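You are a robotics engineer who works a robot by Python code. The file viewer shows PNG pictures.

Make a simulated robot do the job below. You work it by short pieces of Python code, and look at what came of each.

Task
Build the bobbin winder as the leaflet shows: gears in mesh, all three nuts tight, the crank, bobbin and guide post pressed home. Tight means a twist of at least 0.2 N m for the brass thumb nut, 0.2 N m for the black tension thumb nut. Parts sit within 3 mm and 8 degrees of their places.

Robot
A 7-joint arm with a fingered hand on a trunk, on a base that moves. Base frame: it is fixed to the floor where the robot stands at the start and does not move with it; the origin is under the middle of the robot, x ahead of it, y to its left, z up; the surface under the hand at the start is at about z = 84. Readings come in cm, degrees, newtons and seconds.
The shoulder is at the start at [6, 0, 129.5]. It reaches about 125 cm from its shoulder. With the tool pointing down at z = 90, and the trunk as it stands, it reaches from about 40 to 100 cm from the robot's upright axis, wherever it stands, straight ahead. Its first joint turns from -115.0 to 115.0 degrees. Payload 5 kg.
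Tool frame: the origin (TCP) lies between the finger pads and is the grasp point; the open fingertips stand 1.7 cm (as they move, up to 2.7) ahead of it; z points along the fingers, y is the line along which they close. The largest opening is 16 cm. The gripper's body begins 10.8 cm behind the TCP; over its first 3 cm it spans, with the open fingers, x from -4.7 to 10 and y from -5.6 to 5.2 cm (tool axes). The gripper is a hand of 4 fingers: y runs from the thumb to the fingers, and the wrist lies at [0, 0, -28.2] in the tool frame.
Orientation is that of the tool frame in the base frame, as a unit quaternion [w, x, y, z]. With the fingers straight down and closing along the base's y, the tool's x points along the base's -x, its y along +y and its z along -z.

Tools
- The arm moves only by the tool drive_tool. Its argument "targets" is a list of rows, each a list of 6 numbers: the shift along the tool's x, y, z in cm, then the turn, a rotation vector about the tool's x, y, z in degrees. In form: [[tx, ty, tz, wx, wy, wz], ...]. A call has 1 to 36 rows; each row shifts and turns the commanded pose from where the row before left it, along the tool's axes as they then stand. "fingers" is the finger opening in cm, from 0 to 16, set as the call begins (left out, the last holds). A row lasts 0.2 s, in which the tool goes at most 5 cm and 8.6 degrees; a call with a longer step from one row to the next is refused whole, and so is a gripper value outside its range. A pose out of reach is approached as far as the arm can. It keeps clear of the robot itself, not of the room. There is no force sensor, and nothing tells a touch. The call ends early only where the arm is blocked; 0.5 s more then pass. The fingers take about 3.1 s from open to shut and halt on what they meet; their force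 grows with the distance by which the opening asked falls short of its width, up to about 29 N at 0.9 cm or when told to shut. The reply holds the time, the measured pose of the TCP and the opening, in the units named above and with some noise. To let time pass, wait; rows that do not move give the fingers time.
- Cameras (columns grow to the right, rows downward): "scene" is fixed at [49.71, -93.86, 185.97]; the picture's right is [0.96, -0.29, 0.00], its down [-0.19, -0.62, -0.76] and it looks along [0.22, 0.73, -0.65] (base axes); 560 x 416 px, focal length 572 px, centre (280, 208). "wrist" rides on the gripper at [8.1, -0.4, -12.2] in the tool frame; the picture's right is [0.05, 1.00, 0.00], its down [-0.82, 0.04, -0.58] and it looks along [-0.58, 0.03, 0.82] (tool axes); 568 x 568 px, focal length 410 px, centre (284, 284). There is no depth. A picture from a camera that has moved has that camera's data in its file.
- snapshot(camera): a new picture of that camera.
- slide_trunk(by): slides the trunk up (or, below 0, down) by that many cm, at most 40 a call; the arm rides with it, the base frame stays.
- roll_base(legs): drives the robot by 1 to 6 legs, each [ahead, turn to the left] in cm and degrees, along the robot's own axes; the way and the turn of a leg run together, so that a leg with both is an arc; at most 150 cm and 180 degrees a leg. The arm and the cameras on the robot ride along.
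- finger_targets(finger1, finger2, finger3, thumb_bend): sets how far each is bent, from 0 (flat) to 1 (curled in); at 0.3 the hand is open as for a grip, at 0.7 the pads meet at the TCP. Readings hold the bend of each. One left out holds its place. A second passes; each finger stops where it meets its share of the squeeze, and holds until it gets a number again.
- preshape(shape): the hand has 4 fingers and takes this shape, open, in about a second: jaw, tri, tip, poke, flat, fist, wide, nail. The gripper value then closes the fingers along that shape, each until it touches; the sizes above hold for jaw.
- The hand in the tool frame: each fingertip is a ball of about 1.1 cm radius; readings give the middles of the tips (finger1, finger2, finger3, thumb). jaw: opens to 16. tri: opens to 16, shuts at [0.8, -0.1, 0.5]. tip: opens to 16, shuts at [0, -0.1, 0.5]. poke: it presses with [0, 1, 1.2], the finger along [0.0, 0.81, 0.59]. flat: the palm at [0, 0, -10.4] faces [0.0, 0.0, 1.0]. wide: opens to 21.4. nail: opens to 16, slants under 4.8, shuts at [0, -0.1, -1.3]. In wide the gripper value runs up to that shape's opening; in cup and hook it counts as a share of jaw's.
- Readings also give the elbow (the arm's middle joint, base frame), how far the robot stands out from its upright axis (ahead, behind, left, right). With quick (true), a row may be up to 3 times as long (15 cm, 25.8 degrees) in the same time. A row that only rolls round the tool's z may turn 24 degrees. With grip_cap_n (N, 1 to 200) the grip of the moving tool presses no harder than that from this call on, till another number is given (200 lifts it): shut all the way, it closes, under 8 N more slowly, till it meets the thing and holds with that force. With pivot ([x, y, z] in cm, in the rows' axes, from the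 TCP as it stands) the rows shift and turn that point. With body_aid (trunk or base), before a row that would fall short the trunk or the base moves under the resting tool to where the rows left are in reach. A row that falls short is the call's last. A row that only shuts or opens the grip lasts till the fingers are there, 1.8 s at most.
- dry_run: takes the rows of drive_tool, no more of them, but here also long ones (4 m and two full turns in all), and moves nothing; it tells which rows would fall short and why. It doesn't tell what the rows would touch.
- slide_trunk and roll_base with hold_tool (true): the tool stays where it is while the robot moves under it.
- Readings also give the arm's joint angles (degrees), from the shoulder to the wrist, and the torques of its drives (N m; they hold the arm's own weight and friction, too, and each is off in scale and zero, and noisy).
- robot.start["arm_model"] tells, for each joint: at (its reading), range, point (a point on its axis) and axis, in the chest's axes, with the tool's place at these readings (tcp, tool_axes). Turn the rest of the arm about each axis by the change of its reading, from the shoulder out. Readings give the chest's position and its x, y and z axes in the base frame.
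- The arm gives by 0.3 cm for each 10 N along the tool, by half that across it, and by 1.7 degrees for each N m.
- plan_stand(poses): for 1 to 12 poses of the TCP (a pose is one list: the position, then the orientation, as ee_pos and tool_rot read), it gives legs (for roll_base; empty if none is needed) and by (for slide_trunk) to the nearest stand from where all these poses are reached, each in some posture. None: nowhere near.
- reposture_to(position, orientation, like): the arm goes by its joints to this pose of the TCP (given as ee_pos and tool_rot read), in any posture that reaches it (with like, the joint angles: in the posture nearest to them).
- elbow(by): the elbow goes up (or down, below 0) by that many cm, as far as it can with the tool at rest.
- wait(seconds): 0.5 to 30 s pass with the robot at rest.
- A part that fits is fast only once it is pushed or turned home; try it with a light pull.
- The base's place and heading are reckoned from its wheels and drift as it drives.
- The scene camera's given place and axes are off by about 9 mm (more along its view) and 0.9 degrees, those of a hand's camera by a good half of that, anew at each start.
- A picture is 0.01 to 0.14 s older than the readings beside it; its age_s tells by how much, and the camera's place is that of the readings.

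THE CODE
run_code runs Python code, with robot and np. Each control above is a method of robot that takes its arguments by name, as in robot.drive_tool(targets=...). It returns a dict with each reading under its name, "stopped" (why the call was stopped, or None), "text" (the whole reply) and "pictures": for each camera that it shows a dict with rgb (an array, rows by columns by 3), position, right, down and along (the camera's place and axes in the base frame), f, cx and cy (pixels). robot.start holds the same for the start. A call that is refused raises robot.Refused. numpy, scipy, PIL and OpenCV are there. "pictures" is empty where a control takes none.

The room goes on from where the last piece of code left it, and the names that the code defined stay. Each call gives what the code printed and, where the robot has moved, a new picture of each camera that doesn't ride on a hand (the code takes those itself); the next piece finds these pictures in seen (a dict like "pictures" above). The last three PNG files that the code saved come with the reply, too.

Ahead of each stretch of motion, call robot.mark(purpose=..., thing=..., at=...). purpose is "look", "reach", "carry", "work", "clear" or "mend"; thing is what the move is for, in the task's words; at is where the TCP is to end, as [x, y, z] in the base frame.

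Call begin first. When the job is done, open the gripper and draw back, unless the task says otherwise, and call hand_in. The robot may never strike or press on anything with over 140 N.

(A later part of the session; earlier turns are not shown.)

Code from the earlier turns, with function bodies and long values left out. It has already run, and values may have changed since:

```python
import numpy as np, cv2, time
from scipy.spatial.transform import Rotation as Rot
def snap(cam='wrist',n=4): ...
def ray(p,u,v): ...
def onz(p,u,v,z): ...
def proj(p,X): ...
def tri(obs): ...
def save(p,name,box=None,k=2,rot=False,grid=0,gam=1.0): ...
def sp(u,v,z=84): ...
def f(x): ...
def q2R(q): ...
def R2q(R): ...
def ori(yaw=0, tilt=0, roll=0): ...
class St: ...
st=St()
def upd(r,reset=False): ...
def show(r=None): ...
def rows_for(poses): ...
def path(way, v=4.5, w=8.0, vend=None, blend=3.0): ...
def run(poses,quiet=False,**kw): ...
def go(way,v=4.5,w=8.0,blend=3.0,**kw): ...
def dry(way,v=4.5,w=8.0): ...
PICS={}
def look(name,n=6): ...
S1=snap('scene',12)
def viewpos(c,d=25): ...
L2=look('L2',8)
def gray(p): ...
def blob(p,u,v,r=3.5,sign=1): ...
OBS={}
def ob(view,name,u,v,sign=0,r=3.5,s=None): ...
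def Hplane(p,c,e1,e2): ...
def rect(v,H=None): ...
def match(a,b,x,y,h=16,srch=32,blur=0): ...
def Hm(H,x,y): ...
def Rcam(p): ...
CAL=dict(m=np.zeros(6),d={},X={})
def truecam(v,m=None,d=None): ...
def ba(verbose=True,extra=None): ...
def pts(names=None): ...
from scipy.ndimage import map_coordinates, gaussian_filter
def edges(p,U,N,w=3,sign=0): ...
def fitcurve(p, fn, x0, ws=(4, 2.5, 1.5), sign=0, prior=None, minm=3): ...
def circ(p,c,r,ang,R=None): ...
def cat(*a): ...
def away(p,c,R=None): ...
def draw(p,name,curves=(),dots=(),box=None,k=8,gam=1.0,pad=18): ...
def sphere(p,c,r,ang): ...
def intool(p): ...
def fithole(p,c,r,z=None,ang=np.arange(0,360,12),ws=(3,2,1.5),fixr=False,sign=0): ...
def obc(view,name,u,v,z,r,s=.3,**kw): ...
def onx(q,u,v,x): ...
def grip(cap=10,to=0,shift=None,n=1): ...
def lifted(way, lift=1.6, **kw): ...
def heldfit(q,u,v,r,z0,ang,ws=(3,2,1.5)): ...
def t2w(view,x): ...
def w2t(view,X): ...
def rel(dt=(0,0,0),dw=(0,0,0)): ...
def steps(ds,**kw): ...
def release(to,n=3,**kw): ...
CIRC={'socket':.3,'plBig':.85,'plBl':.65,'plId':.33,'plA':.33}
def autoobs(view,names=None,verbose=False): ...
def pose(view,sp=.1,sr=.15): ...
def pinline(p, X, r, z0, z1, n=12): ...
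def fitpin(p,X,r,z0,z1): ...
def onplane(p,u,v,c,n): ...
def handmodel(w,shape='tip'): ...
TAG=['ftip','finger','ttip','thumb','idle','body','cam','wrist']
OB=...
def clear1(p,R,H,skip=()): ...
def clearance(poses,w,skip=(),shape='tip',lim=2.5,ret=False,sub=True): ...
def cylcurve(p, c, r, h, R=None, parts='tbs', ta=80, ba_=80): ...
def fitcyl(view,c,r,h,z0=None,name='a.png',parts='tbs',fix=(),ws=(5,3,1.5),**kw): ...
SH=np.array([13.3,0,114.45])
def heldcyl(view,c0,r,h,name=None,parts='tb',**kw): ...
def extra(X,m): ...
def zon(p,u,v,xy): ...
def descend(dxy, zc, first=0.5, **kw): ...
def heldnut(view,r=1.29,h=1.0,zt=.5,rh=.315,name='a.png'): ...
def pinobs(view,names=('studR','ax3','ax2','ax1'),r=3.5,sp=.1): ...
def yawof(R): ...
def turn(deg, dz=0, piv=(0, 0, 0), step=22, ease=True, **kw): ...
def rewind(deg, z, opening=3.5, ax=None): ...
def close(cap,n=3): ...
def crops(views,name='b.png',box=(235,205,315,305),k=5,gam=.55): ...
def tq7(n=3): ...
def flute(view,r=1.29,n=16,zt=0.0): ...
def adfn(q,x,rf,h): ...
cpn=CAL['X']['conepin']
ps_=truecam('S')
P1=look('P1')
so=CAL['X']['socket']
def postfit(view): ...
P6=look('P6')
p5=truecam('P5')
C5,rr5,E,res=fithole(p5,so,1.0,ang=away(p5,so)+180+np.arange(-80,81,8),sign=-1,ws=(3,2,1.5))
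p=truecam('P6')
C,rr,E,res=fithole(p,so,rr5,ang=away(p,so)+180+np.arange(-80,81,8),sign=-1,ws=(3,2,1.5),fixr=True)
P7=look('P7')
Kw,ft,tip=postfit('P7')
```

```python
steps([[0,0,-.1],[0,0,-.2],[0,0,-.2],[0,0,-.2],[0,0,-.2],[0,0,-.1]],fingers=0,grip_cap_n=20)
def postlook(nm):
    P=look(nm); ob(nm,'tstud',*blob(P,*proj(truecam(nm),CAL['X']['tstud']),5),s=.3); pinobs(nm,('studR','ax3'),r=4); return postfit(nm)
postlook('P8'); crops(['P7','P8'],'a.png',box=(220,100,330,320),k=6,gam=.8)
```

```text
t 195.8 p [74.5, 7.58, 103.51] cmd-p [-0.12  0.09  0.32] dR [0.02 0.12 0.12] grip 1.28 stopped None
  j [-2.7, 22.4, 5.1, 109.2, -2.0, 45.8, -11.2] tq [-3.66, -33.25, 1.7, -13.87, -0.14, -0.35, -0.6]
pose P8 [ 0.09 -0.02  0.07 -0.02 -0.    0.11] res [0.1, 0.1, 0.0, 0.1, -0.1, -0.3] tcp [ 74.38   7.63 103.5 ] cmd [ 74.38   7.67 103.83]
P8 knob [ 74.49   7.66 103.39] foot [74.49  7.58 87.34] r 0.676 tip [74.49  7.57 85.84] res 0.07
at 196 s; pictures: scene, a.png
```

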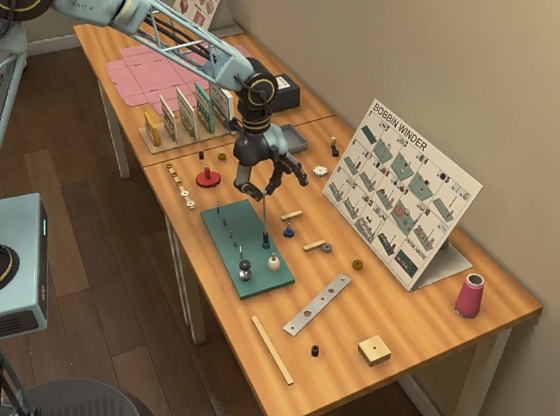

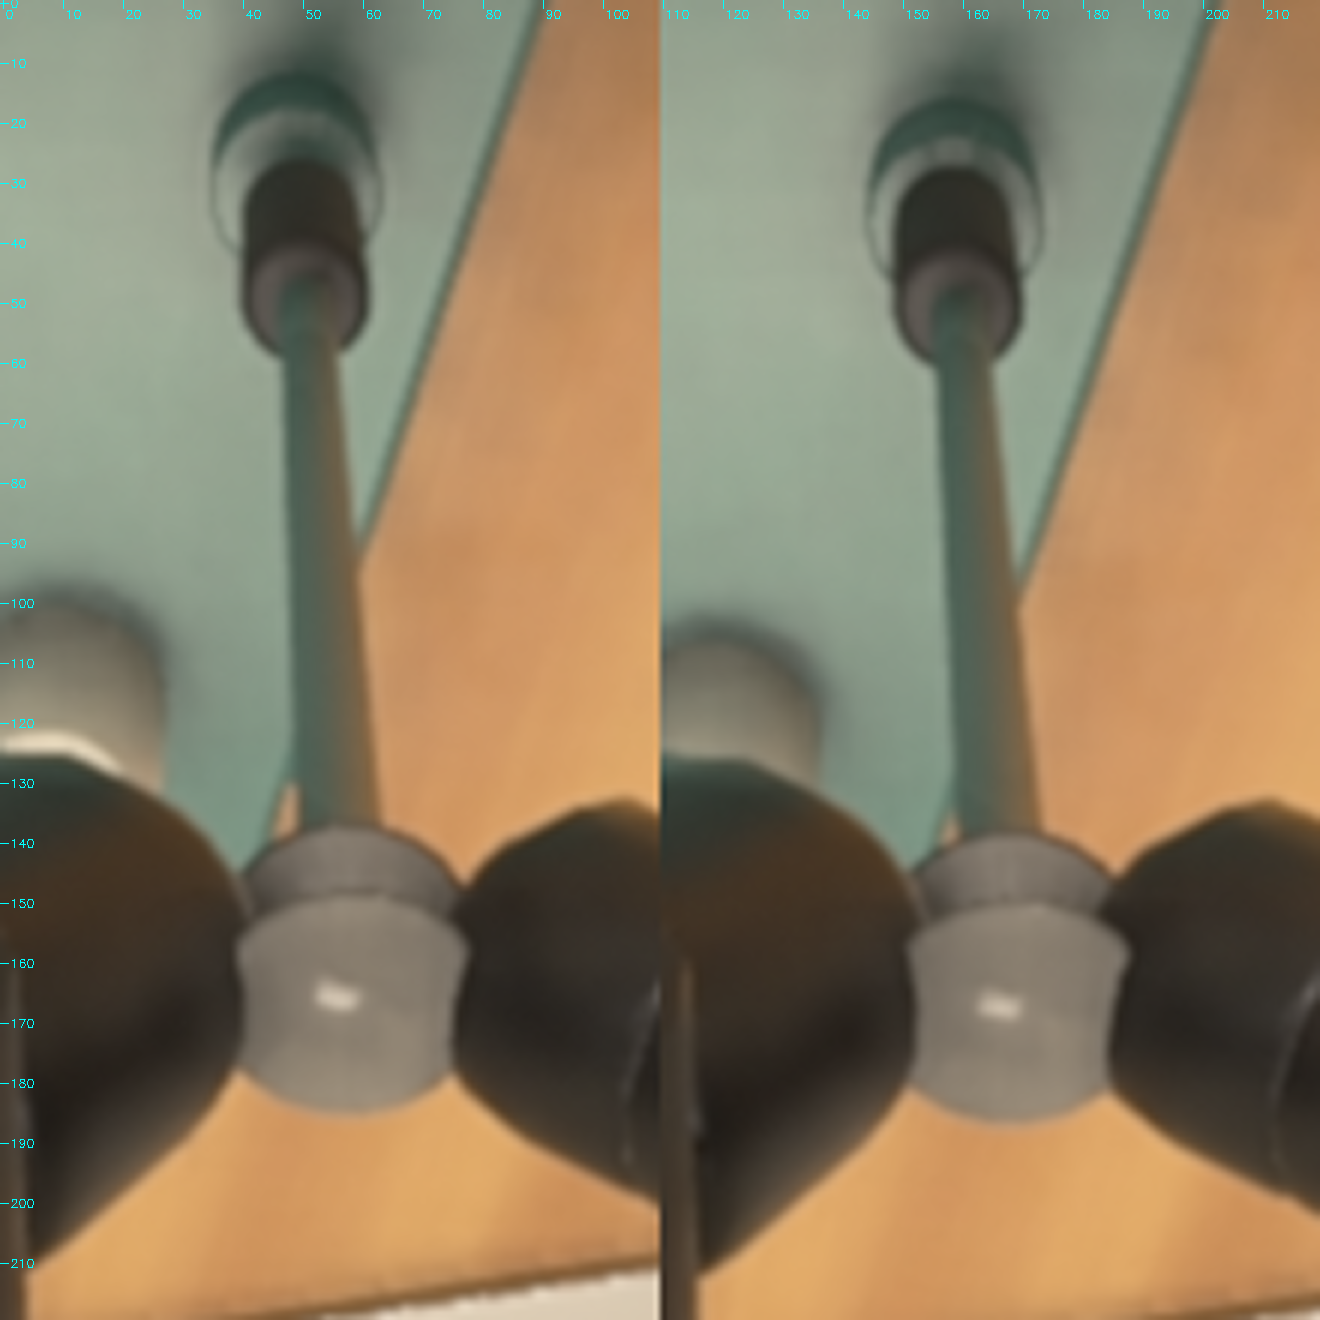

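```python
z0=st.cp[2]
steps([[0,0,-.2],[0,0,-.2],[0,0,-.2],[0,0,-.15],[0,0,0]])
postlook('P9')
steps([[0,0,.35],[0,0,.4],[0,0,.2],[0,0,.15]])
postlook('P10'); crops(['P8','P9','P10'],'a.png',box=(235,100,315,300),k=6,gam=.8)
```

```text
t 196.8 p [74.5, 7.55, 103.22] cmd-p [-0.12  0.12 -0.14] dR [-0.03  0.44 -0.04] grip 1.31 stopped None
  j [-2.7, 22.6, 5.0, 109.4, -2.0, 45.3, -11.3] tq [-3.85, -25.1, 1.66, -9.64, 0.05, -0.5, -0.54]
pose P9 [-0.02  0.02 -0.02  0.03  0.01  0.04] res [0.1, -0.0, -0.0, 0.1, -0.1, -0.0] tcp [ 74.43   7.55 103.33] cmd [ 74.38   7.67 103.08]
P9 knob [ 74.58   7.52 103.22] foot [74.54  7.57 87.17] r 0.677 tip [74.53  7.58 85.67] res 0.07
t 198.1 p [74.59, 7.56, 103.97] cmd-p [-0.21  0.11  0.21] dR [-0.07  0.18  0.05] grip 1.23 stopped None
  j [-2.6, 22.1, 5.1, 109.1, -1.9, 46.1, -11.4] tq [-3.26, -33.48, 1.05, -14.26, -0.04, -0.17, -0.52]
pose P10 [ 0.01 -0.07  0.05 -0.05  0.01  0.03] res [0.0, 0.1, -0.1, 0.0, 0.1, -0.0] tcp [ 74.49   7.6  103.94] cmd [ 74.38   7.67 104.18]
P10 knob [ 74.6    7.62 103.83] foot [74.49  7.59 87.78] r 0.674 tip [74.48  7.59 86.28] res 0.08
at 198 s; pictures: scene, a.png
```

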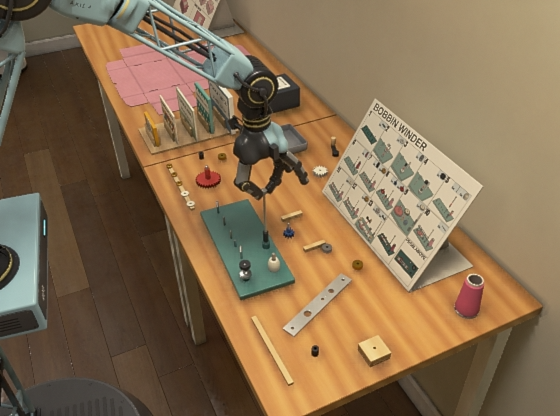

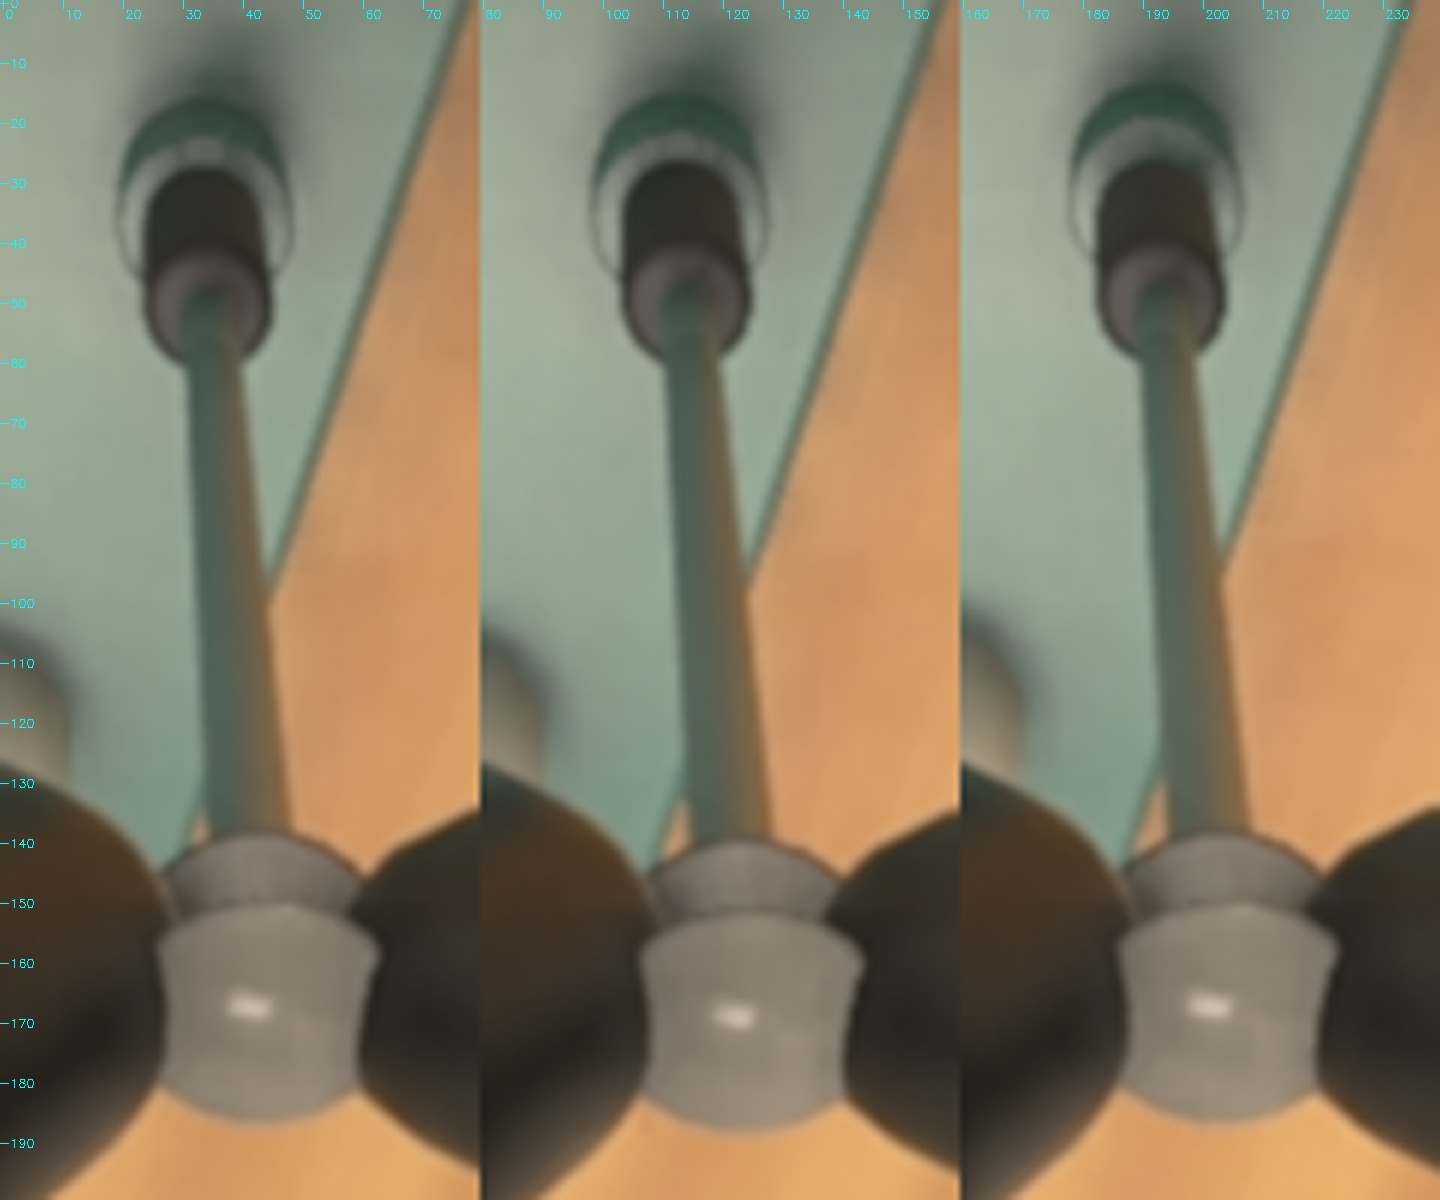

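```python
steps([[0,0,-.3],[0,0,-.3],[0,0,-.3],[0,0,-.3],[0,0,-.25],[0,0,-.15],[0,0,0]],fingers=0,grip_cap_n=29)
postlook('P11'); crops(['P9','P11'],'a.png',box=(235,100,315,300),k=6,gam=.8)
```

```text
t 199.6 p [74.52, 7.45, 103.2] cmd-p [-0.14  0.22 -0.62] dR [0.13 0.47 0.12] grip 1.27 stopped None
  j [-2.7, 22.6, 5.0, 109.4, -2.0, 45.0, -11.3] tq [-4.15, -17.76, 1.19, -5.53, 0.06, -0.78, -0.59]
pose P11 [-0.06 -0.09 -0.01 -0.04  0.02 -0.  ] res [-0.0, -0.1, -0.1, 0.1, -0.0, 0.2] tcp [ 74.45   7.6  103.33] cmd [ 74.38   7.67 102.58]
P11 knob [ 74.59   7.53 103.22] foot [74.55  7.59 87.17] r 0.678 tip [74.54  7.6  85.67] res 0.06
at 200 s; pictures: scene, a.png
```

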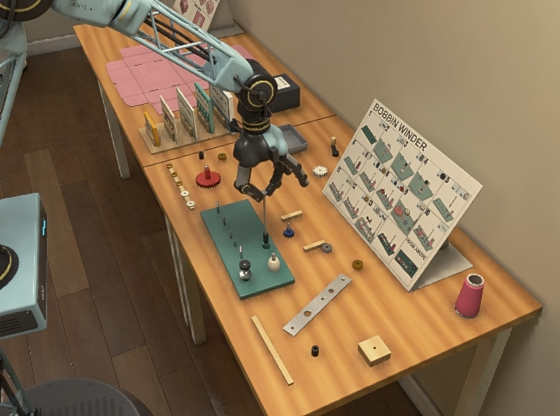

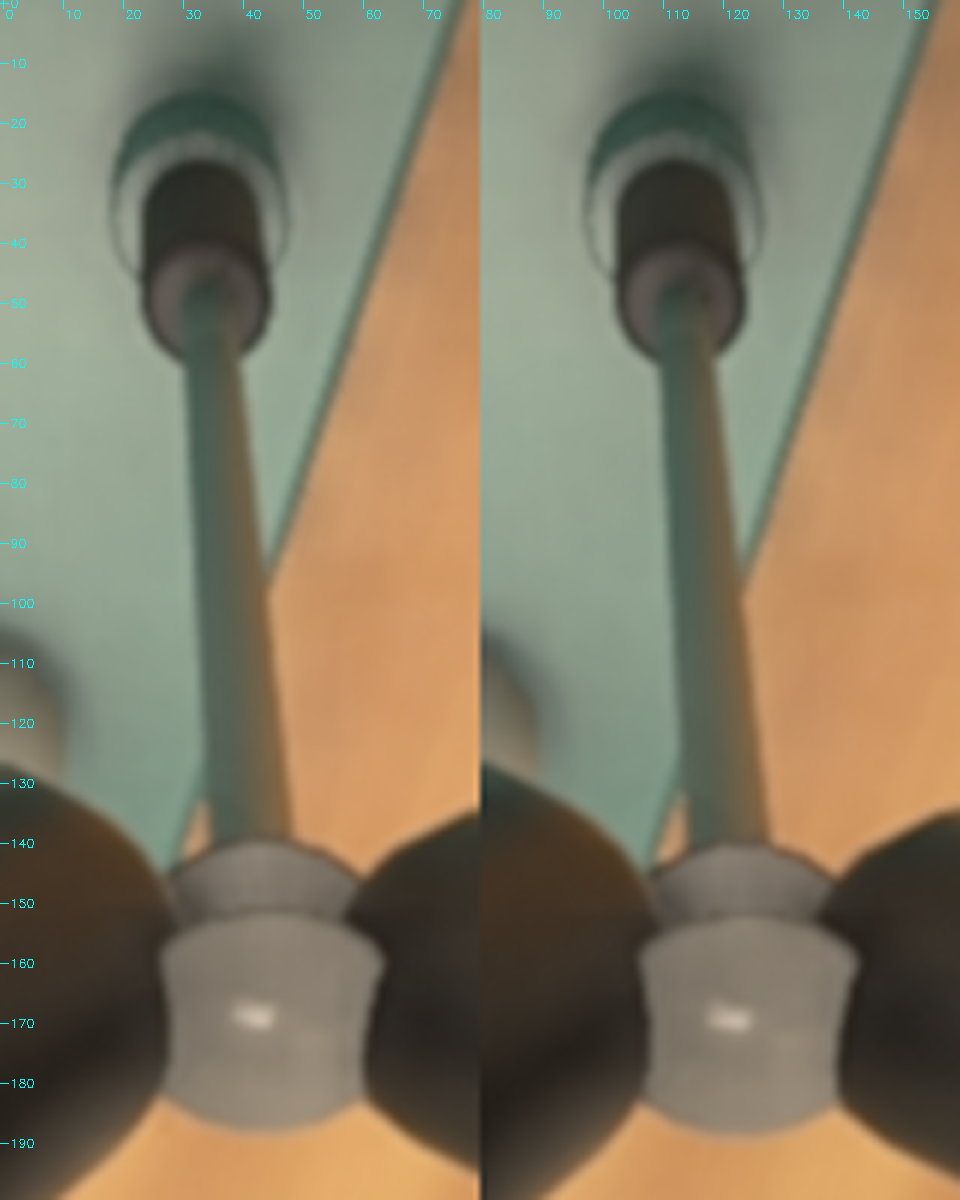

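```python
def crescent(v):
    g=gaussian_filter(gray(PICS[v]),.5); u=int(round(proj(truecam(v),so)[0])); prof=g[108:135,u-1:u+2].mean(1); t=np.arange(0,26,.1); pr=map_coordinates(prof,[t],order=3); d=np.gradient(pr)
    j=d.argmin(); i=d[:j].argmax(); return round(108+t[i],1),round(108+t[j],1),round(t[j]-t[i],2)
steps([[0,0,.4],[0,0,.4],[0,0,.2],[0,0,.1],[0,0,.05],[0,0,0]]); postlook('P12')
for v in ('P7','P8','P9','P10','P11','P12'): print(v,crescent(v))
crops(['P11','P12'],'a.png',box=(235,100,315,300),k=5,gam=.8)
```

```text
t 200.9 p [74.48, 7.56, 103.32] cmd-p [-0.1   0.11  0.41] dR [-0.    0.28  0.05] grip 1.24 stopped None
  j [-2.7, 22.4, 5.1, 109.4, -2.0, 45.4, -11.3] tq [-4.12, -34.55, 2.46, -13.03, 0.32, 0.3, -0.6]
pose P12 [ 0.08  0.04  0.05  0.02 -0.01  0.08] res [0.1, 0.1, -0.1, 0.1, -0.0, -0.3] tcp [ 74.39   7.58 103.35] cmd [ 74.38   7.67 103.73]
P12 knob [ 74.5    7.57 103.24] foot [74.52  7.57 87.19] r 0.675 tip [74.52  7.57 85.69] res 0.06
P7 (np.float64(117.7), np.float64(122.3), np.float64(4.6))
P8 (np.float64(122.4), np.float64(127.2), np.float64(4.8))
P9 (np.float64(121.4), np.float64(126.1), np.float64(4.7))
P10 (np.float64(119.2), np.float64(125.7), np.float64(6.5))
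P11 (np.float64(121.4), np.float64(125.9), np.float64(4.5))
P12 (np.float64(122.3), np.float64(126.5), np.float64(4.2))
at 201 s; pictures: scene, a.png
```

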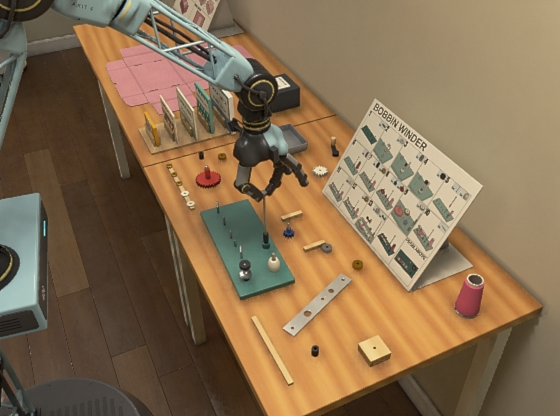

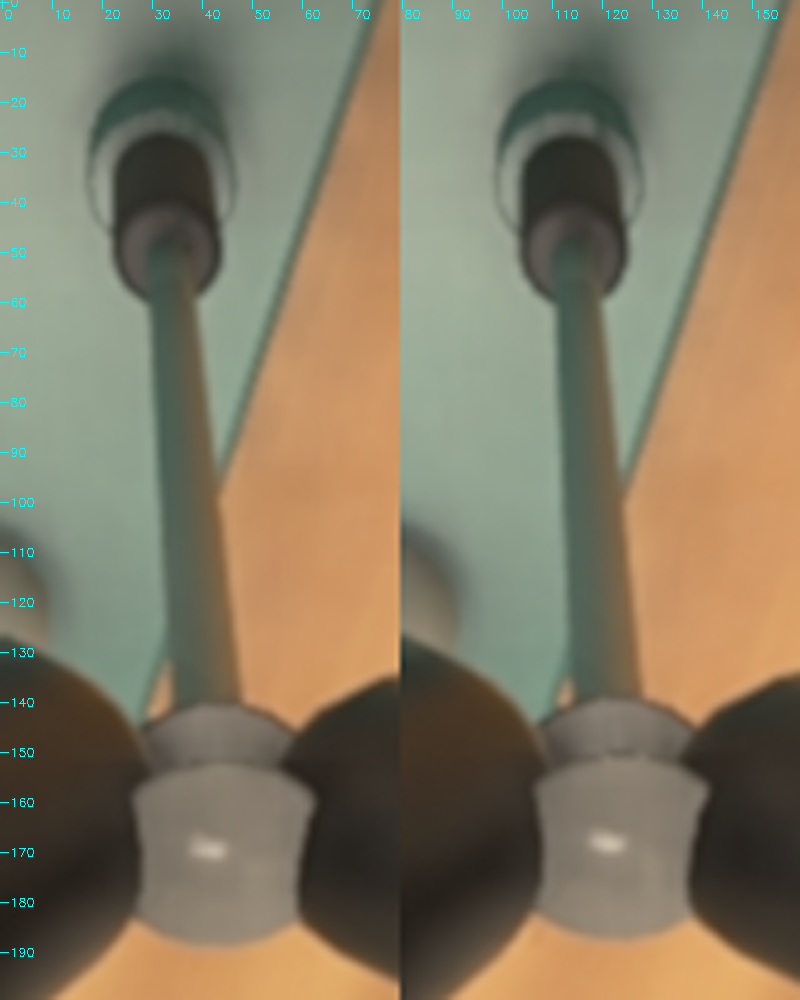

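```python
steps([[0,0,.07],[0,0,.06],[0,0,0]]); postlook('P13'); print(crescent('P13'))
```

```text
t 201.6 p [74.51, 7.56, 103.34] cmd-p [-0.13  0.11  0.52] dR [0.09 0.21 0.05] grip 1.24 stopped None
  j [-2.6, 22.4, 5.1, 109.3, -2.0, 45.5, -11.3] tq [-3.59, -36.53, 2.1, -15.29, 0.28, -0.13, -0.45]
pose P13 [ 0.07  0.03  0.06  0.01 -0.01  0.06] res [0.1, 0.1, -0.0, 0.0, -0.0, -0.3] tcp [ 74.42   7.58 103.38] cmd [ 74.38   7.67 103.86]
P13 knob [ 74.51   7.58 103.26] foot [74.52  7.57 87.21] r 0.675 tip [74.52  7.57 85.71] res 0.05
(np.float64(122.1), np.float64(126.3), np.float64(4.2))
at 202 s; pictures: scene
```

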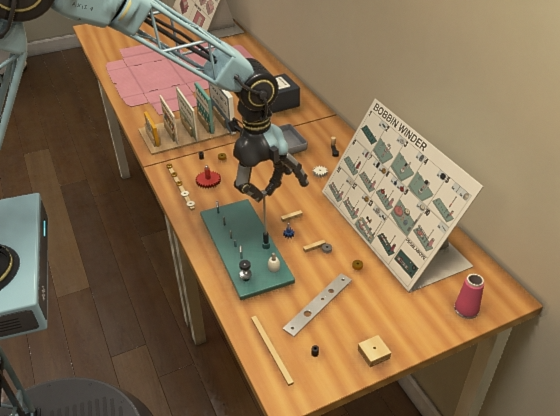

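```python
robot.mark(purpose='clear',thing='guide post',at=[74.4,7.7,108])
run([(st.cp+[0,0,-.25],st.cR)]*3,fingers=5.2,grip_cap_n=12)
P14=look('P14',3); print(crescent('P14'))
save(S1,'a.png',(445,265,495,325),16,grid=10)
pl=truecam('L2'); save(L2,'b.png',(0,100,110,240),6,grid=10); save(P1,'c.png',(520,140,568,240),8,grid=10)
```

```text
t 202.7 p [74.52, 7.58, 103.34] cmd-p [-0.14  0.09  0.27] dR [0.03 0.12 0.05] grip 2.76 stopped None
  j [-2.7, 22.5, 5.1, 109.2, -2.0, 45.7, -11.3] tq [-4.3, -33.56, 1.66, -14.28, -0.01, -0.42, -0.48]
(np.float64(122.2), np.float64(126.6), np.float64(4.4))
at 203 s; pictures: scene, a.png, b.png, c.png
```

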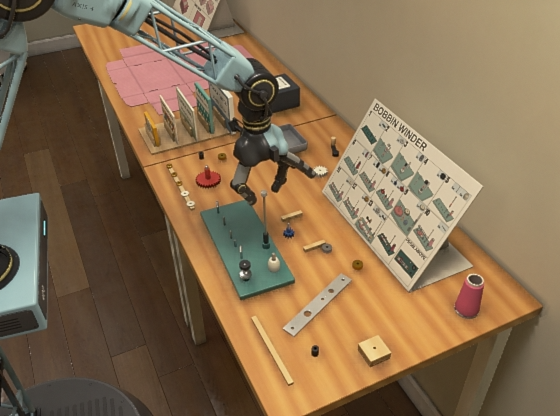

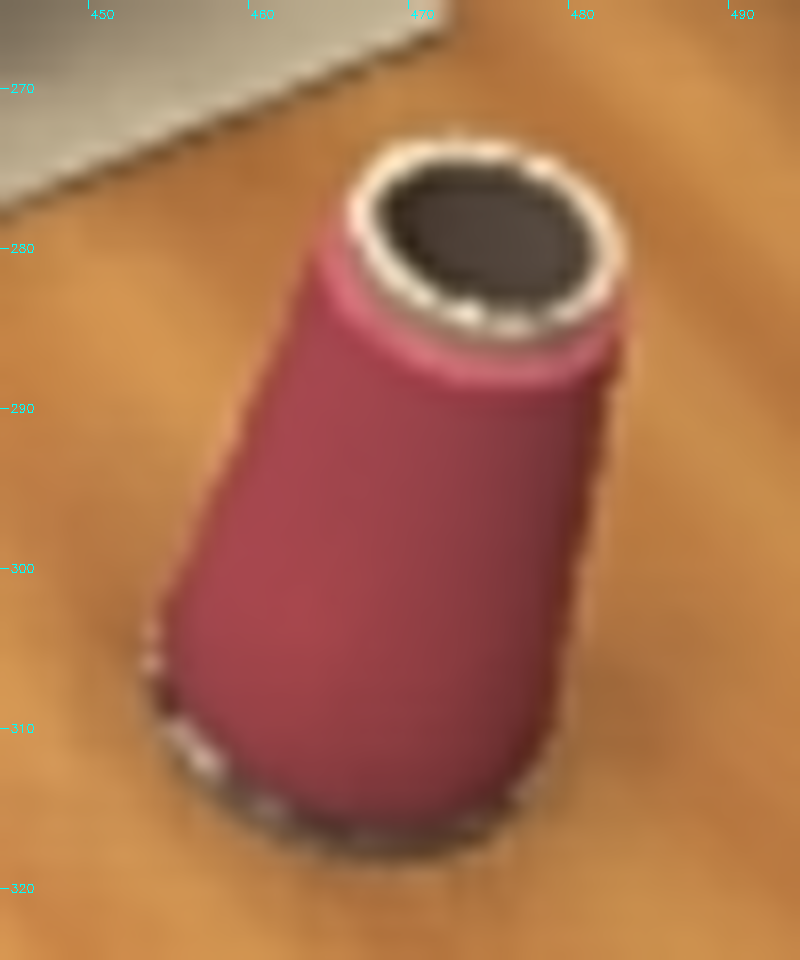

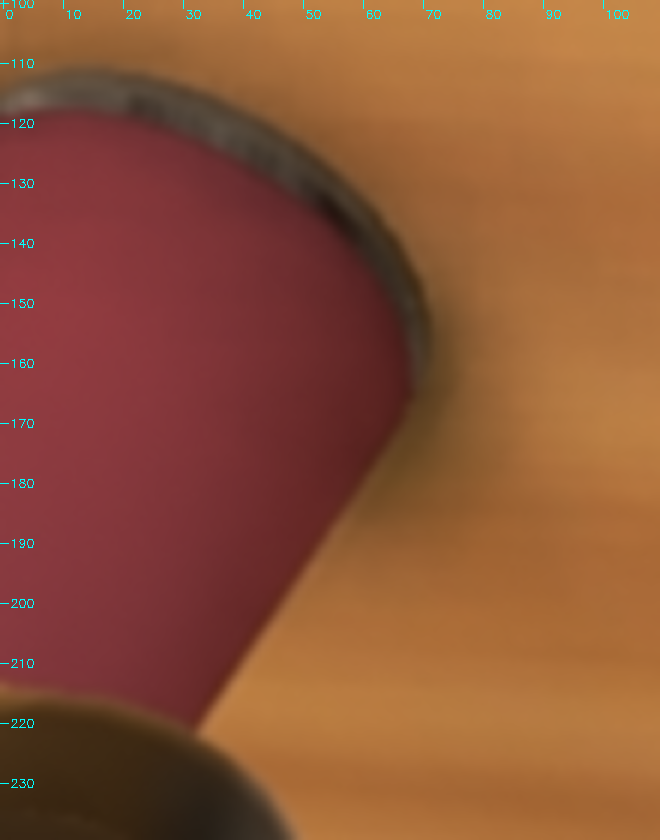

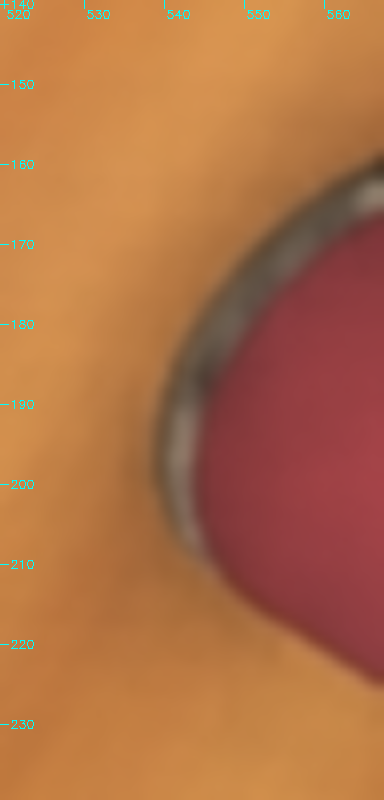

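```python
def cfit(P):
    A=np.c_[2*P[:,:2],np.ones(len(P))]; c=np.linalg.lstsq(A,(P[:,:2]**2).sum(1),rcond=None)[0]; return c[:2],np.sqrt(c[2]+c[:2]@c[:2])
Pa=np.array([onz(pl,u,v,84.2) for u,v in ((2,112.3),(14,110.7),(30,114),(45,121),(58,130),(67,142),(71,154))]); print(cfit(Pa))
Pb=np.array([onz(truecam('P1'),u,v,84.2) for u,v in ((567,159),(557,164.5),(548,172.5),(541.5,183),(538.7,195),(540.5,205))]); print(cfit(Pb))
CN,rc=cfit(np.vstack([Pa,Pb])); print(CN,rc)
zt=zon(ps_,475,279.3,CN); print('top',zt,onz(ps_,475,279.3,zt),'dia',np.linalg.norm(onz(ps_,466.2,277,zt)-onz(ps_,483.7,281,zt)),np.linalg.norm(onz(ps_,464,280,zt-.7)-onz(ps_,483.7,284,zt-.7)))
OB['cone']=(*CN,2.0,zt); OB['coneF']=(*CN,2.8,88)
OB['post']=(so[0],so[1],.32,103); OB['sleeve']=(so[0],so[1],.68,90.4)
_clear1=clear1
def clear1(p,R,H,skip=()):
    out=_clear1(p,R,H,skip)
    if 'knob' not in skip:
        C=p+R.apply(H[:,:3]); a=np.hypot(C[:,0]-so[0],C[:,1]-so[1])-.8; b=abs(C[:,2]-102.95)-.45
        d=np.where((a>0)&(b>0),np.hypot(a,b),np.maximum(a,b))-H[:,3]; i=d.argmin(); out['knob']=(float(d[i]),TAG[int(H[i,4])])
    return out
def best(o): m=min(o.items(),key=lambda a:a[1][0]); return round(m[1][0],1),m[0],m[1][1]
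H=handmodel(5.6)
for flip in (0,1):
  for beta in (-60,-45,-30,-14,0):
    for tilt in (20,25):
        R=ori(beta-180*flip,-tilt if flip else tilt,0); g=np.r_[CN,zt-1.8]-R.apply([0,0,.5])
        print(flip,beta,tilt,best(clear1(g,R,H,skip=['cone','coneF'])),round(np.linalg.norm(g+R.apply([0,0,-28.2])-SH),1))
for flip in (0,1):
  print([(beta,best(clear1(np.r_[cpn[:2],85.7+zt-84.2-1.8],ori(beta-180*flip,-22 if flip else 22),H,skip=['conepin','adapter']))) for beta in (-60,-30,0,30,45,60,90)])
```

```text
(array([112.44, -24.32]), np.float64(2.6898207022576575))
(array([112.29, -24.35]), np.float64(2.6105949328468236))
[112.41 -24.33] 2.689871497602117
top 94.03880765050229 [112.55 -24.47  94.04] dia 3.6568459246450957 4.117005181796328
0 -60 20 (-0.4, 'leaflet', 'body') 95.6
0 -60 25 (-1.1, 'leaflet', 'body') 94.1
0 -45 20 (0.0, 'leaflet', 'idle') 93.9
0 -45 25 (-0.5, 'leaflet', 'idle') 92.0
0 -30 20 (-0.6, 'leaflet', 'idle') 92.8
0 -30 25 (-0.9, 'leaflet', 'idle') 90.5
0 -14 20 (-1.4, 'leaflet', 'idle') 92.4
0 -14 25 (-1.5, 'leaflet', 'idle') 90.0
0 0 20 (-1.6, 'leaflet', 'idle') 92.7
0 0 25 (-1.6, 'leaflet', 'idle') 90.4
1 -60 20 (-0.4, 'leaflet', 'body') 95.6
1 -60 25 (-1.1, 'leaflet', 'body') 94.1
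1 -45 20 (0.9, 'leaflet', 'body') 93.9
1 -45 25 (0.7, 'leaflet', 'body') 92.0
1 -30 20 (1.8, 'leaflet', 'thumb') 92.8
1 -30 25 (1.4, 'leaflet', 'thumb') 90.5
1 -14 20 (1.2, 'leaflet', 'thumb') 92.4
1 -14 25 (0.9, 'leaflet', 'thumb') 90.0
1 0 20 (0.7, 'leaflet', 'thumb') 92.7
1 0 25 (0.6, 'leaflet', 'thumb') 90.4
[(-60, (-1.7, 'post', 'idle')), (-30, (-0.2, 'post', 'finger')), (0, (-1.5, 'post', 'idle')), (30, (2.1, 'post', 'idle')), (45, (3.1, 'studR', 'idle')), (60, (3.5, 'tnut', 'ftip')), (90, (2.3, 'tnut', 'idle'))]
[(-60, (-1.4, 'knob', 'body')), (-30, (-0.5, 'post', 'thumb')), (0, (0.4, 'post', 'thumb')), (30, (3.1, 'post', 'ttip')), (45, (4.1, 'post', 'ttip')), (60, (3.3, 'tnut', 'ttip')), (90, (2.0, 'tnut', 'ttip'))]
at 203 s; pictures: none, as the robot has not moved
```

```python
Rc=ori(-28-180,-19); CT=np.r_[CN+[.05,-.05],94.04]; gc=CT-[0,0,1.8]-Rc.apply([0,0,.5])
way=[(st.cp+[0,0,4.5],None),([92,-16,107],ori(-150,-5)),(gc+[-4,-.5,8],Rc),(gc+[-.3,0,4.3],Rc)]
clearance(path(way),6,lim=3); clearance([(gc+[0,0,4.3],Rc),(gc,Rc)],6,lim=3,skip=['cone','coneF']); dry(way+[(gc,None)])
```

```text
clear 21 [('leaflet', 1.09, 'thumb', 20), ('cone', 2.1, 'ttip', 20), ('knob', 2.66, 'ftip', 0)]
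clear 2 [('leaflet', 1.37, 'thumb', 0)]
22 every row is in reach
fingertips at the last pose, as now bent (base frame): [[109.1, -36.0, 94.3], [111.0, -27.6, 92.0], [103.9, -33.6, 92.6], [114.2, -21.4, 92.2]]
at 203 s; pictures: scene
```

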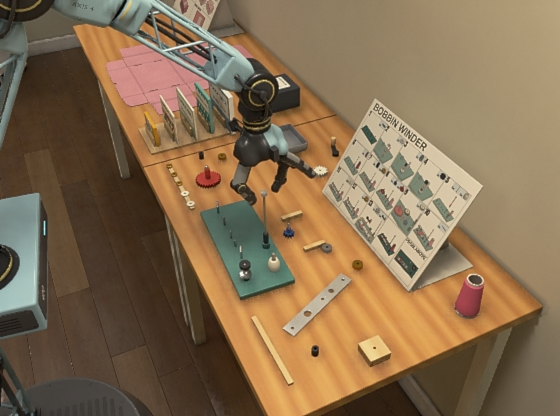

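```python
def chain(*segs):
    # segs: (way, v, w); joined into one list of rows
    p0,R0_=st.cp,st.cR; out=[]
    for way,v,w in segs:
        ps=path(way,v,w); out+=ps; st.cp,st.cR=ps[-1]
    st.cp,st.cR=p0,R0_; return out
robot.mark(purpose='reach',thing='thread cone',at=gc.tolist())
ps=chain(([(st.cp+[0,0,4.5],None),([92,-17,107],ori(-150,-5)),(gc+[-3.5,-1.3,7],Rc)],4.5,8),([(gc+[-.4,-.5,4.2],Rc)],1.5,8))
clearance(ps,6,lim=3); run(ps,fingers=6.0,grip_cap_n=200)
C1=look('C1'); save(C1,'a.png',k=2,grid=50)
```

```text
clear 25 [('leaflet', 1.64, 'thumb', 23), ('cone', 1.73, 'ttip', 24), ('knob', 2.66, 'ftip', 0)]
t 208.4 p [112.02, -24.96, 96.67] cmd-p [-0.11  0.15  0.24] dR [ 0.2   0.17 -0.17] grip 5.88 stopped None
  j [4.1, 67.5, -27.4, 39.6, 23.4, 57.7, 97.1] tq [-4.14, -58.42, -3.9, -14.81, -0.16, -0.83, -0.71]
at 208 s; pictures: scene, a.png
```

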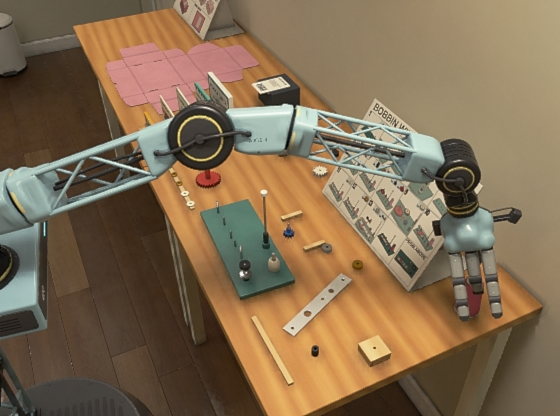

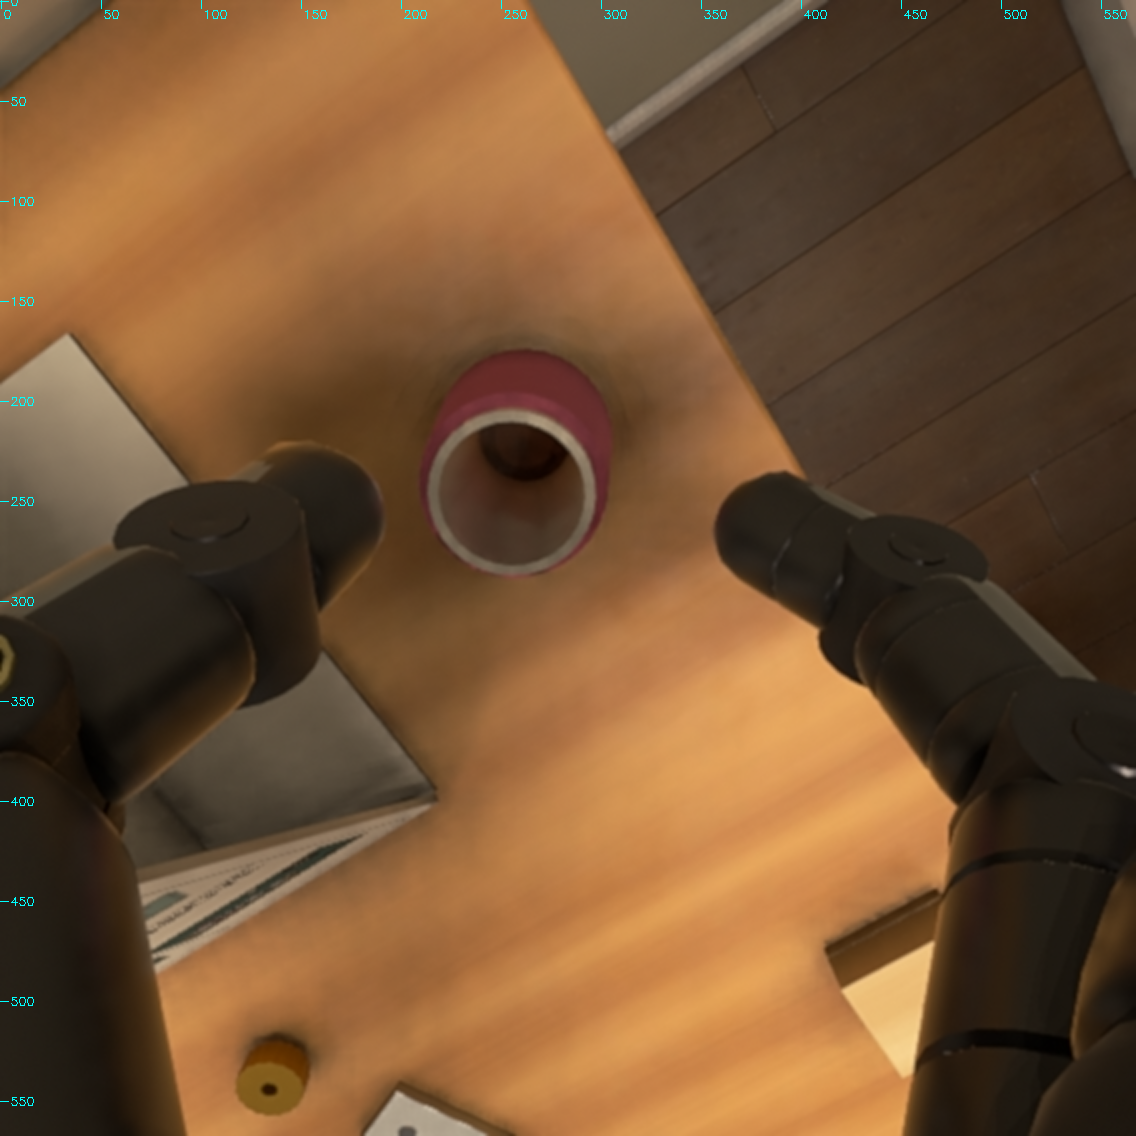

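```python
ob('C1','brassR',134.5,544.5,-1,r=4.5,s=.5); pose('C1')
p=truecam('C1'); C,rr,E,res=fithole(p,onz(p,255.5,245.5,94.04),1.5,sign=1); K,e_=tri([(p,*proj(p,C)),(ps_,475,279.3)]); print(C,rr,res,K,e_)
Cb,rb,E,res=fithole(p,onz(p,262,218,84.2),1.5,ang=away(p,C)+np.arange(-80,81,8),sign=1,ws=(5,3,1.5)); print(Cb,rb,res)
CT=np.r_[(C[:2]+K[:2])/2,94.04]; d=CT-[0,0,1.9]-t2w('C1',[0,0,.5]); print(d)
dxy=d*[1,1,0]
steps([dxy*.45+[0,0,-.1],dxy*.45+[0,0,-.3]]+[[0,0,(d[2]+.4)*f] for f in (.15,.17,.17,.17,.15,.12,.07)])
C2=look('C2'); p=truecam('C2'); C2c,rr2,E,res=fithole(p,CT,rr,sign=1,ws=(8,4,1.5)); print(C2c,rr2,'pinch',t2w('C2',[0,0,.5])); save(C2,'a.png',(150,170,400,380),4,gam=.8)
```

```text
pose C1 [-0.04 -0.09 -0.04 -0.07 -0.01  0.09] res [0.2, -0.0] tcp [111.96 -24.99  96.69] cmd [111.91 -24.81  96.91]
[112.55 -24.39  94.04] 1.4866032048974631 0.06449764894380566 [112.57 -24.41  94.  ] [0.032809949147025626, 0.03280994914702034]
[112.59 -24.41  84.2 ] 1.5010821708178714 0.07818149911021402
[ 0.46  0.67 -4.07]
t 210.6 p [112.4, -24.4, 92.61] cmd-p [-0.08  0.2   0.23] dR [ 0.12  0.3  -0.19] grip 5.88 stopped None
  j [3.9, 69.9, -26.9, 39.8, 23.6, 55.1, 97.5] tq [-4.15, -58.57, -4.87, -14.54, -0.35, -0.95, -0.62]
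[112.56 -24.35  94.04] 1.4899827784031805 pinch [112.51 -24.46  92.19]
at 211 s; pictures: scene, a.png
```

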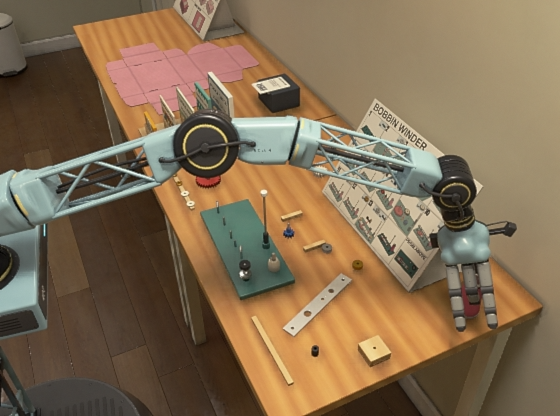

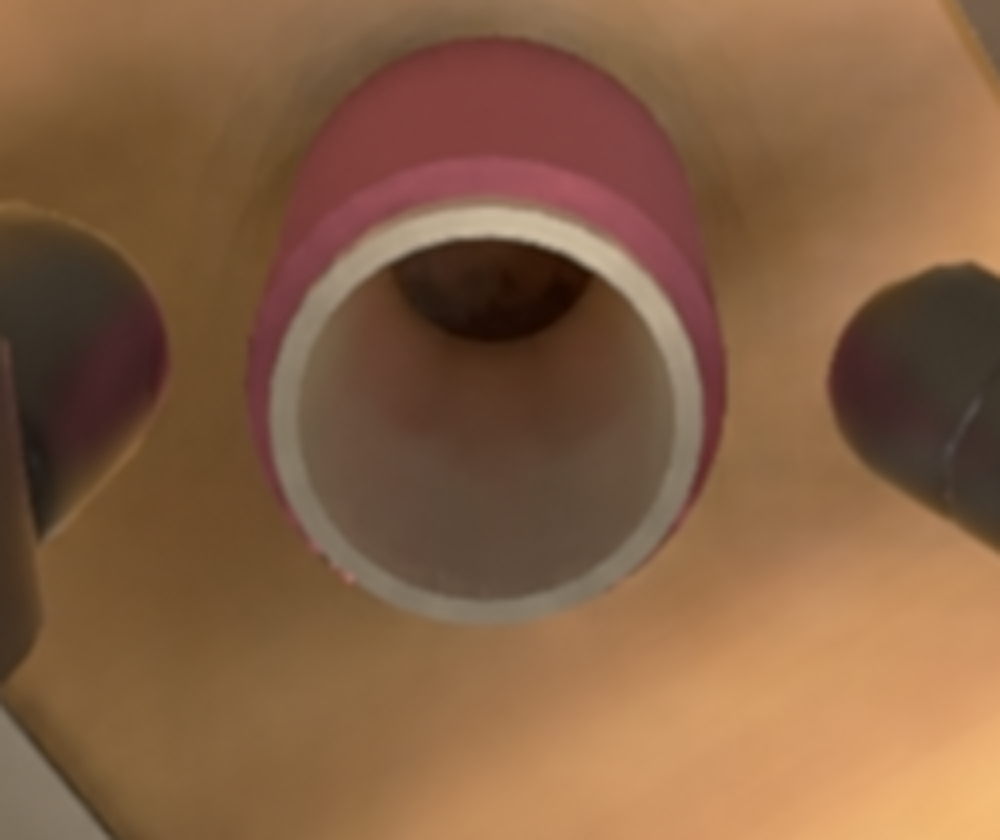

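```python
grip(12,n=6)
del OB['cone'],OB['coneF']
Rc2=ori(42-180,-19); pz=92.19-84.2
hov=np.array([cpn[0]-.1,cpn[1]+.05,90.8+1.0+pz+.2])-Rc2.apply([0,0,.5])
robot.mark(purpose='carry',thing='thread cone',at=(hov-[0,0,6.1]).tolist())
first=[(st.cp+[0,0,.4],st.cR),(st.cp+[-.1,-.1,1.2],st.cR),(st.cp+[-.5,-.4,2.2],st.cR)]
p0=st.cp; st.cp=first[-1][0]
ps=first+path([([105,-24.5,98],None),([84,-14,102],ori(-160,-19)),(hov+[0,-1,1.2],Rc2),(hov,Rc2)],v=3.2,w=7); st.cp=p0
clearance(ps,4,lim=3); run(ps)
C3=look('C3'); save(C3,'a.png',k=2,grid=50)
```

```text
t 213.3 p [112.41, -24.41, 92.59] cmd-p [-0.09  0.21  0.25] dR [ 0.22  0.28 -0.17] grip 3.6 stopped None
  j [3.9, 69.9, -26.9, 39.8, 23.6, 55.1, 97.5] tq [-3.69, -59.44, -5.89, -15.7, -0.34, -0.94, -0.72]
  tips [[3.02, 10.08, 0.19], [0.09, 2.77, 0.62], [-3.01, 9.71, 0.38], [0.07, -3.04, 0.4]] [0.22, 0.61, 0.25, 0.61]
clear 20 [('leaflet', 1.55, 'thumb', 4)]
t 217.8 p [74.0, -0.28, 100.2] cmd-p [-0.02  0.07  0.26] dR [0.15 0.15 0.35] grip 3.6 stopped None
  j [12.4, 20.6, 6.7, 120.1, 24.6, 28.6, 21.2] tq [-2.69, -31.26, 2.97, -12.78, 0.35, -0.59, -0.6]
at 218 s; pictures: scene, a.png
```

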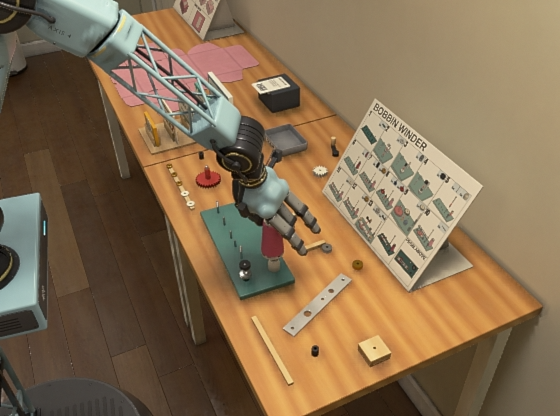

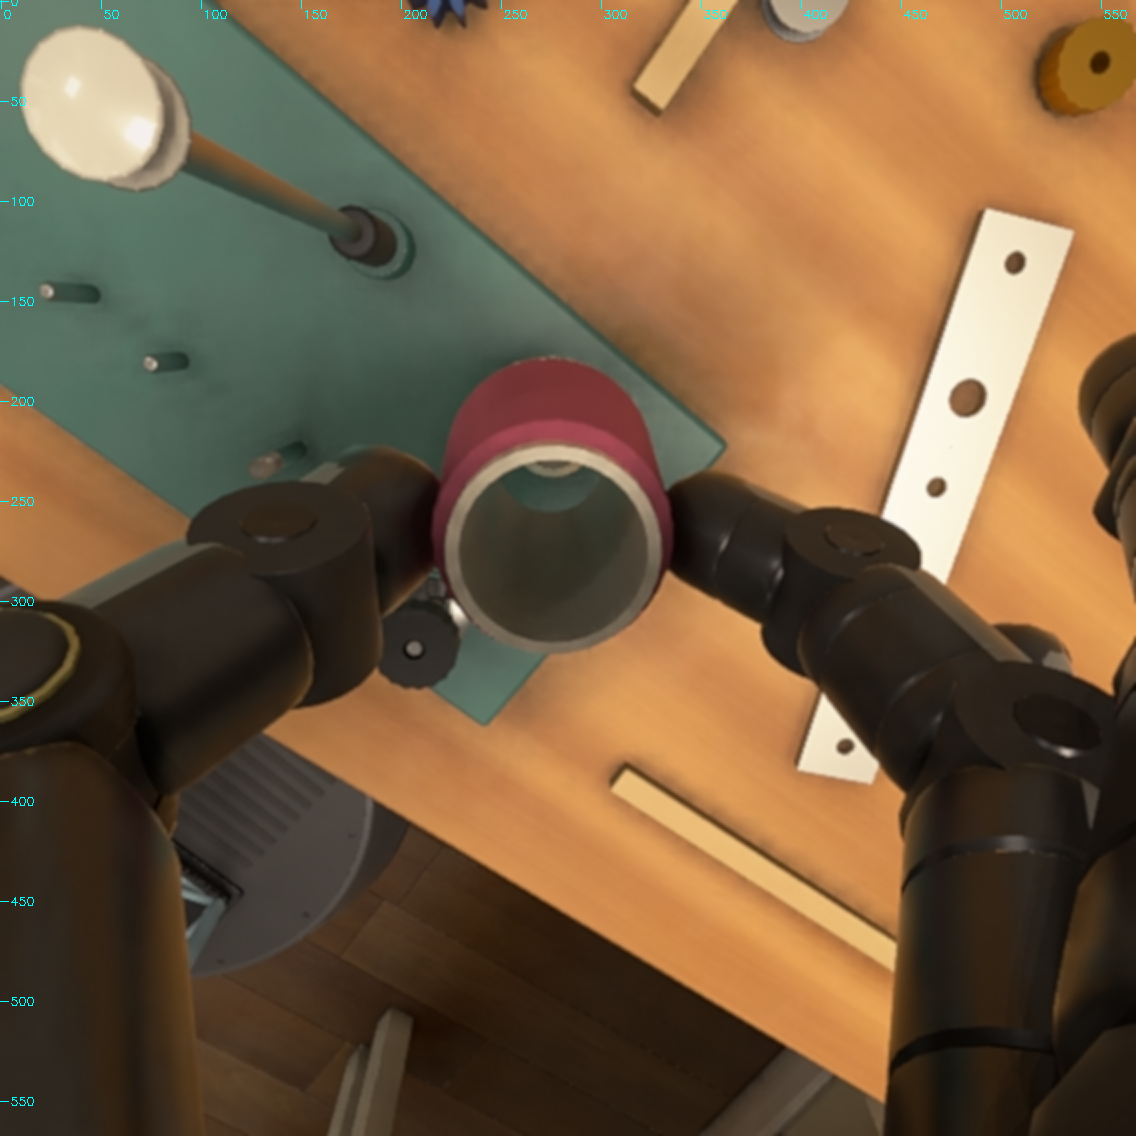

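```python
CIRC['plB']=.33; autoobs('C3',['plBl','plId','plA','plB']); pinobs('C3',('ax2','ax3'),r=4); ob('C3','tstud',207,324.5,1,r=4.5,s=.4); ob('C3','brassR',550,31,-1,r=6,s=.5); pose('C3')
p=truecam('C3'); zt_=t2w('C3',[0,0,.5])[2]+1.85
Ct,rr,E,res=fithole(p,onz(p,276.5,274,zt_),1.49,sign=1); Cb,rb,E2,res2=fithole(p,onz(p,276,229,zt_-9.84),1.5,ang=away(p,Ct)+np.arange(-70,71,7),sign=-1,ws=(5,3,1.5),fixr=True)
Cf,rf,E3,res3=fithole(p,Cb+[0,0,.3],2.69,ang=away(p,Ct)+180+np.arange(-50,51,7),ws=(5,3,1.5),fixr=True)
print(Ct,rr,Cb,Cf,res,res2,res3,cpn); draw(p,'a.png',[],[E,E2,E3],k=6)
```

```text
auto C3 [('plBl', [0.6, -0.8]), ('plId', [0.4, -0.7]), ('plA', [0.7, -0.6]), ('plB', [0.3, -0.9])]
pose C3 [-0.05 -0.01  0.01  0.02 -0.01 -0.05] res [-0.1, 0.0, 0.0, -0.1, -0.1, -0.0, 0.2, 0.0, 0.1, 0.1, -0.2, 0.0] tcp [ 73.9   -0.34 100.23] cmd [ 73.98  -0.21 100.46]
pose C3 [-0.04 -0.02  0.    0.04  0.02 -0.06] res [-0.1, 0.0, 0.0, -0.0, -0.1, 0.1, 0.1, 0.0, -0.1, 0.2, -0.3, 0.1, 0.3, -0.4, 0.1, 0.1] tcp [ 73.92  -0.35 100.22] cmd [ 73.98  -0.21 100.46]
[ 74.04  -0.29 101.6 ] 1.4939754480773284 [74.01 -0.25 91.76] [73.98 -0.22 92.06] 0.0730686424781119 0.10964248234985953 0.16538398018851233 [74.2  -0.15 90.74]
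at 218 s; pictures: a.png
```

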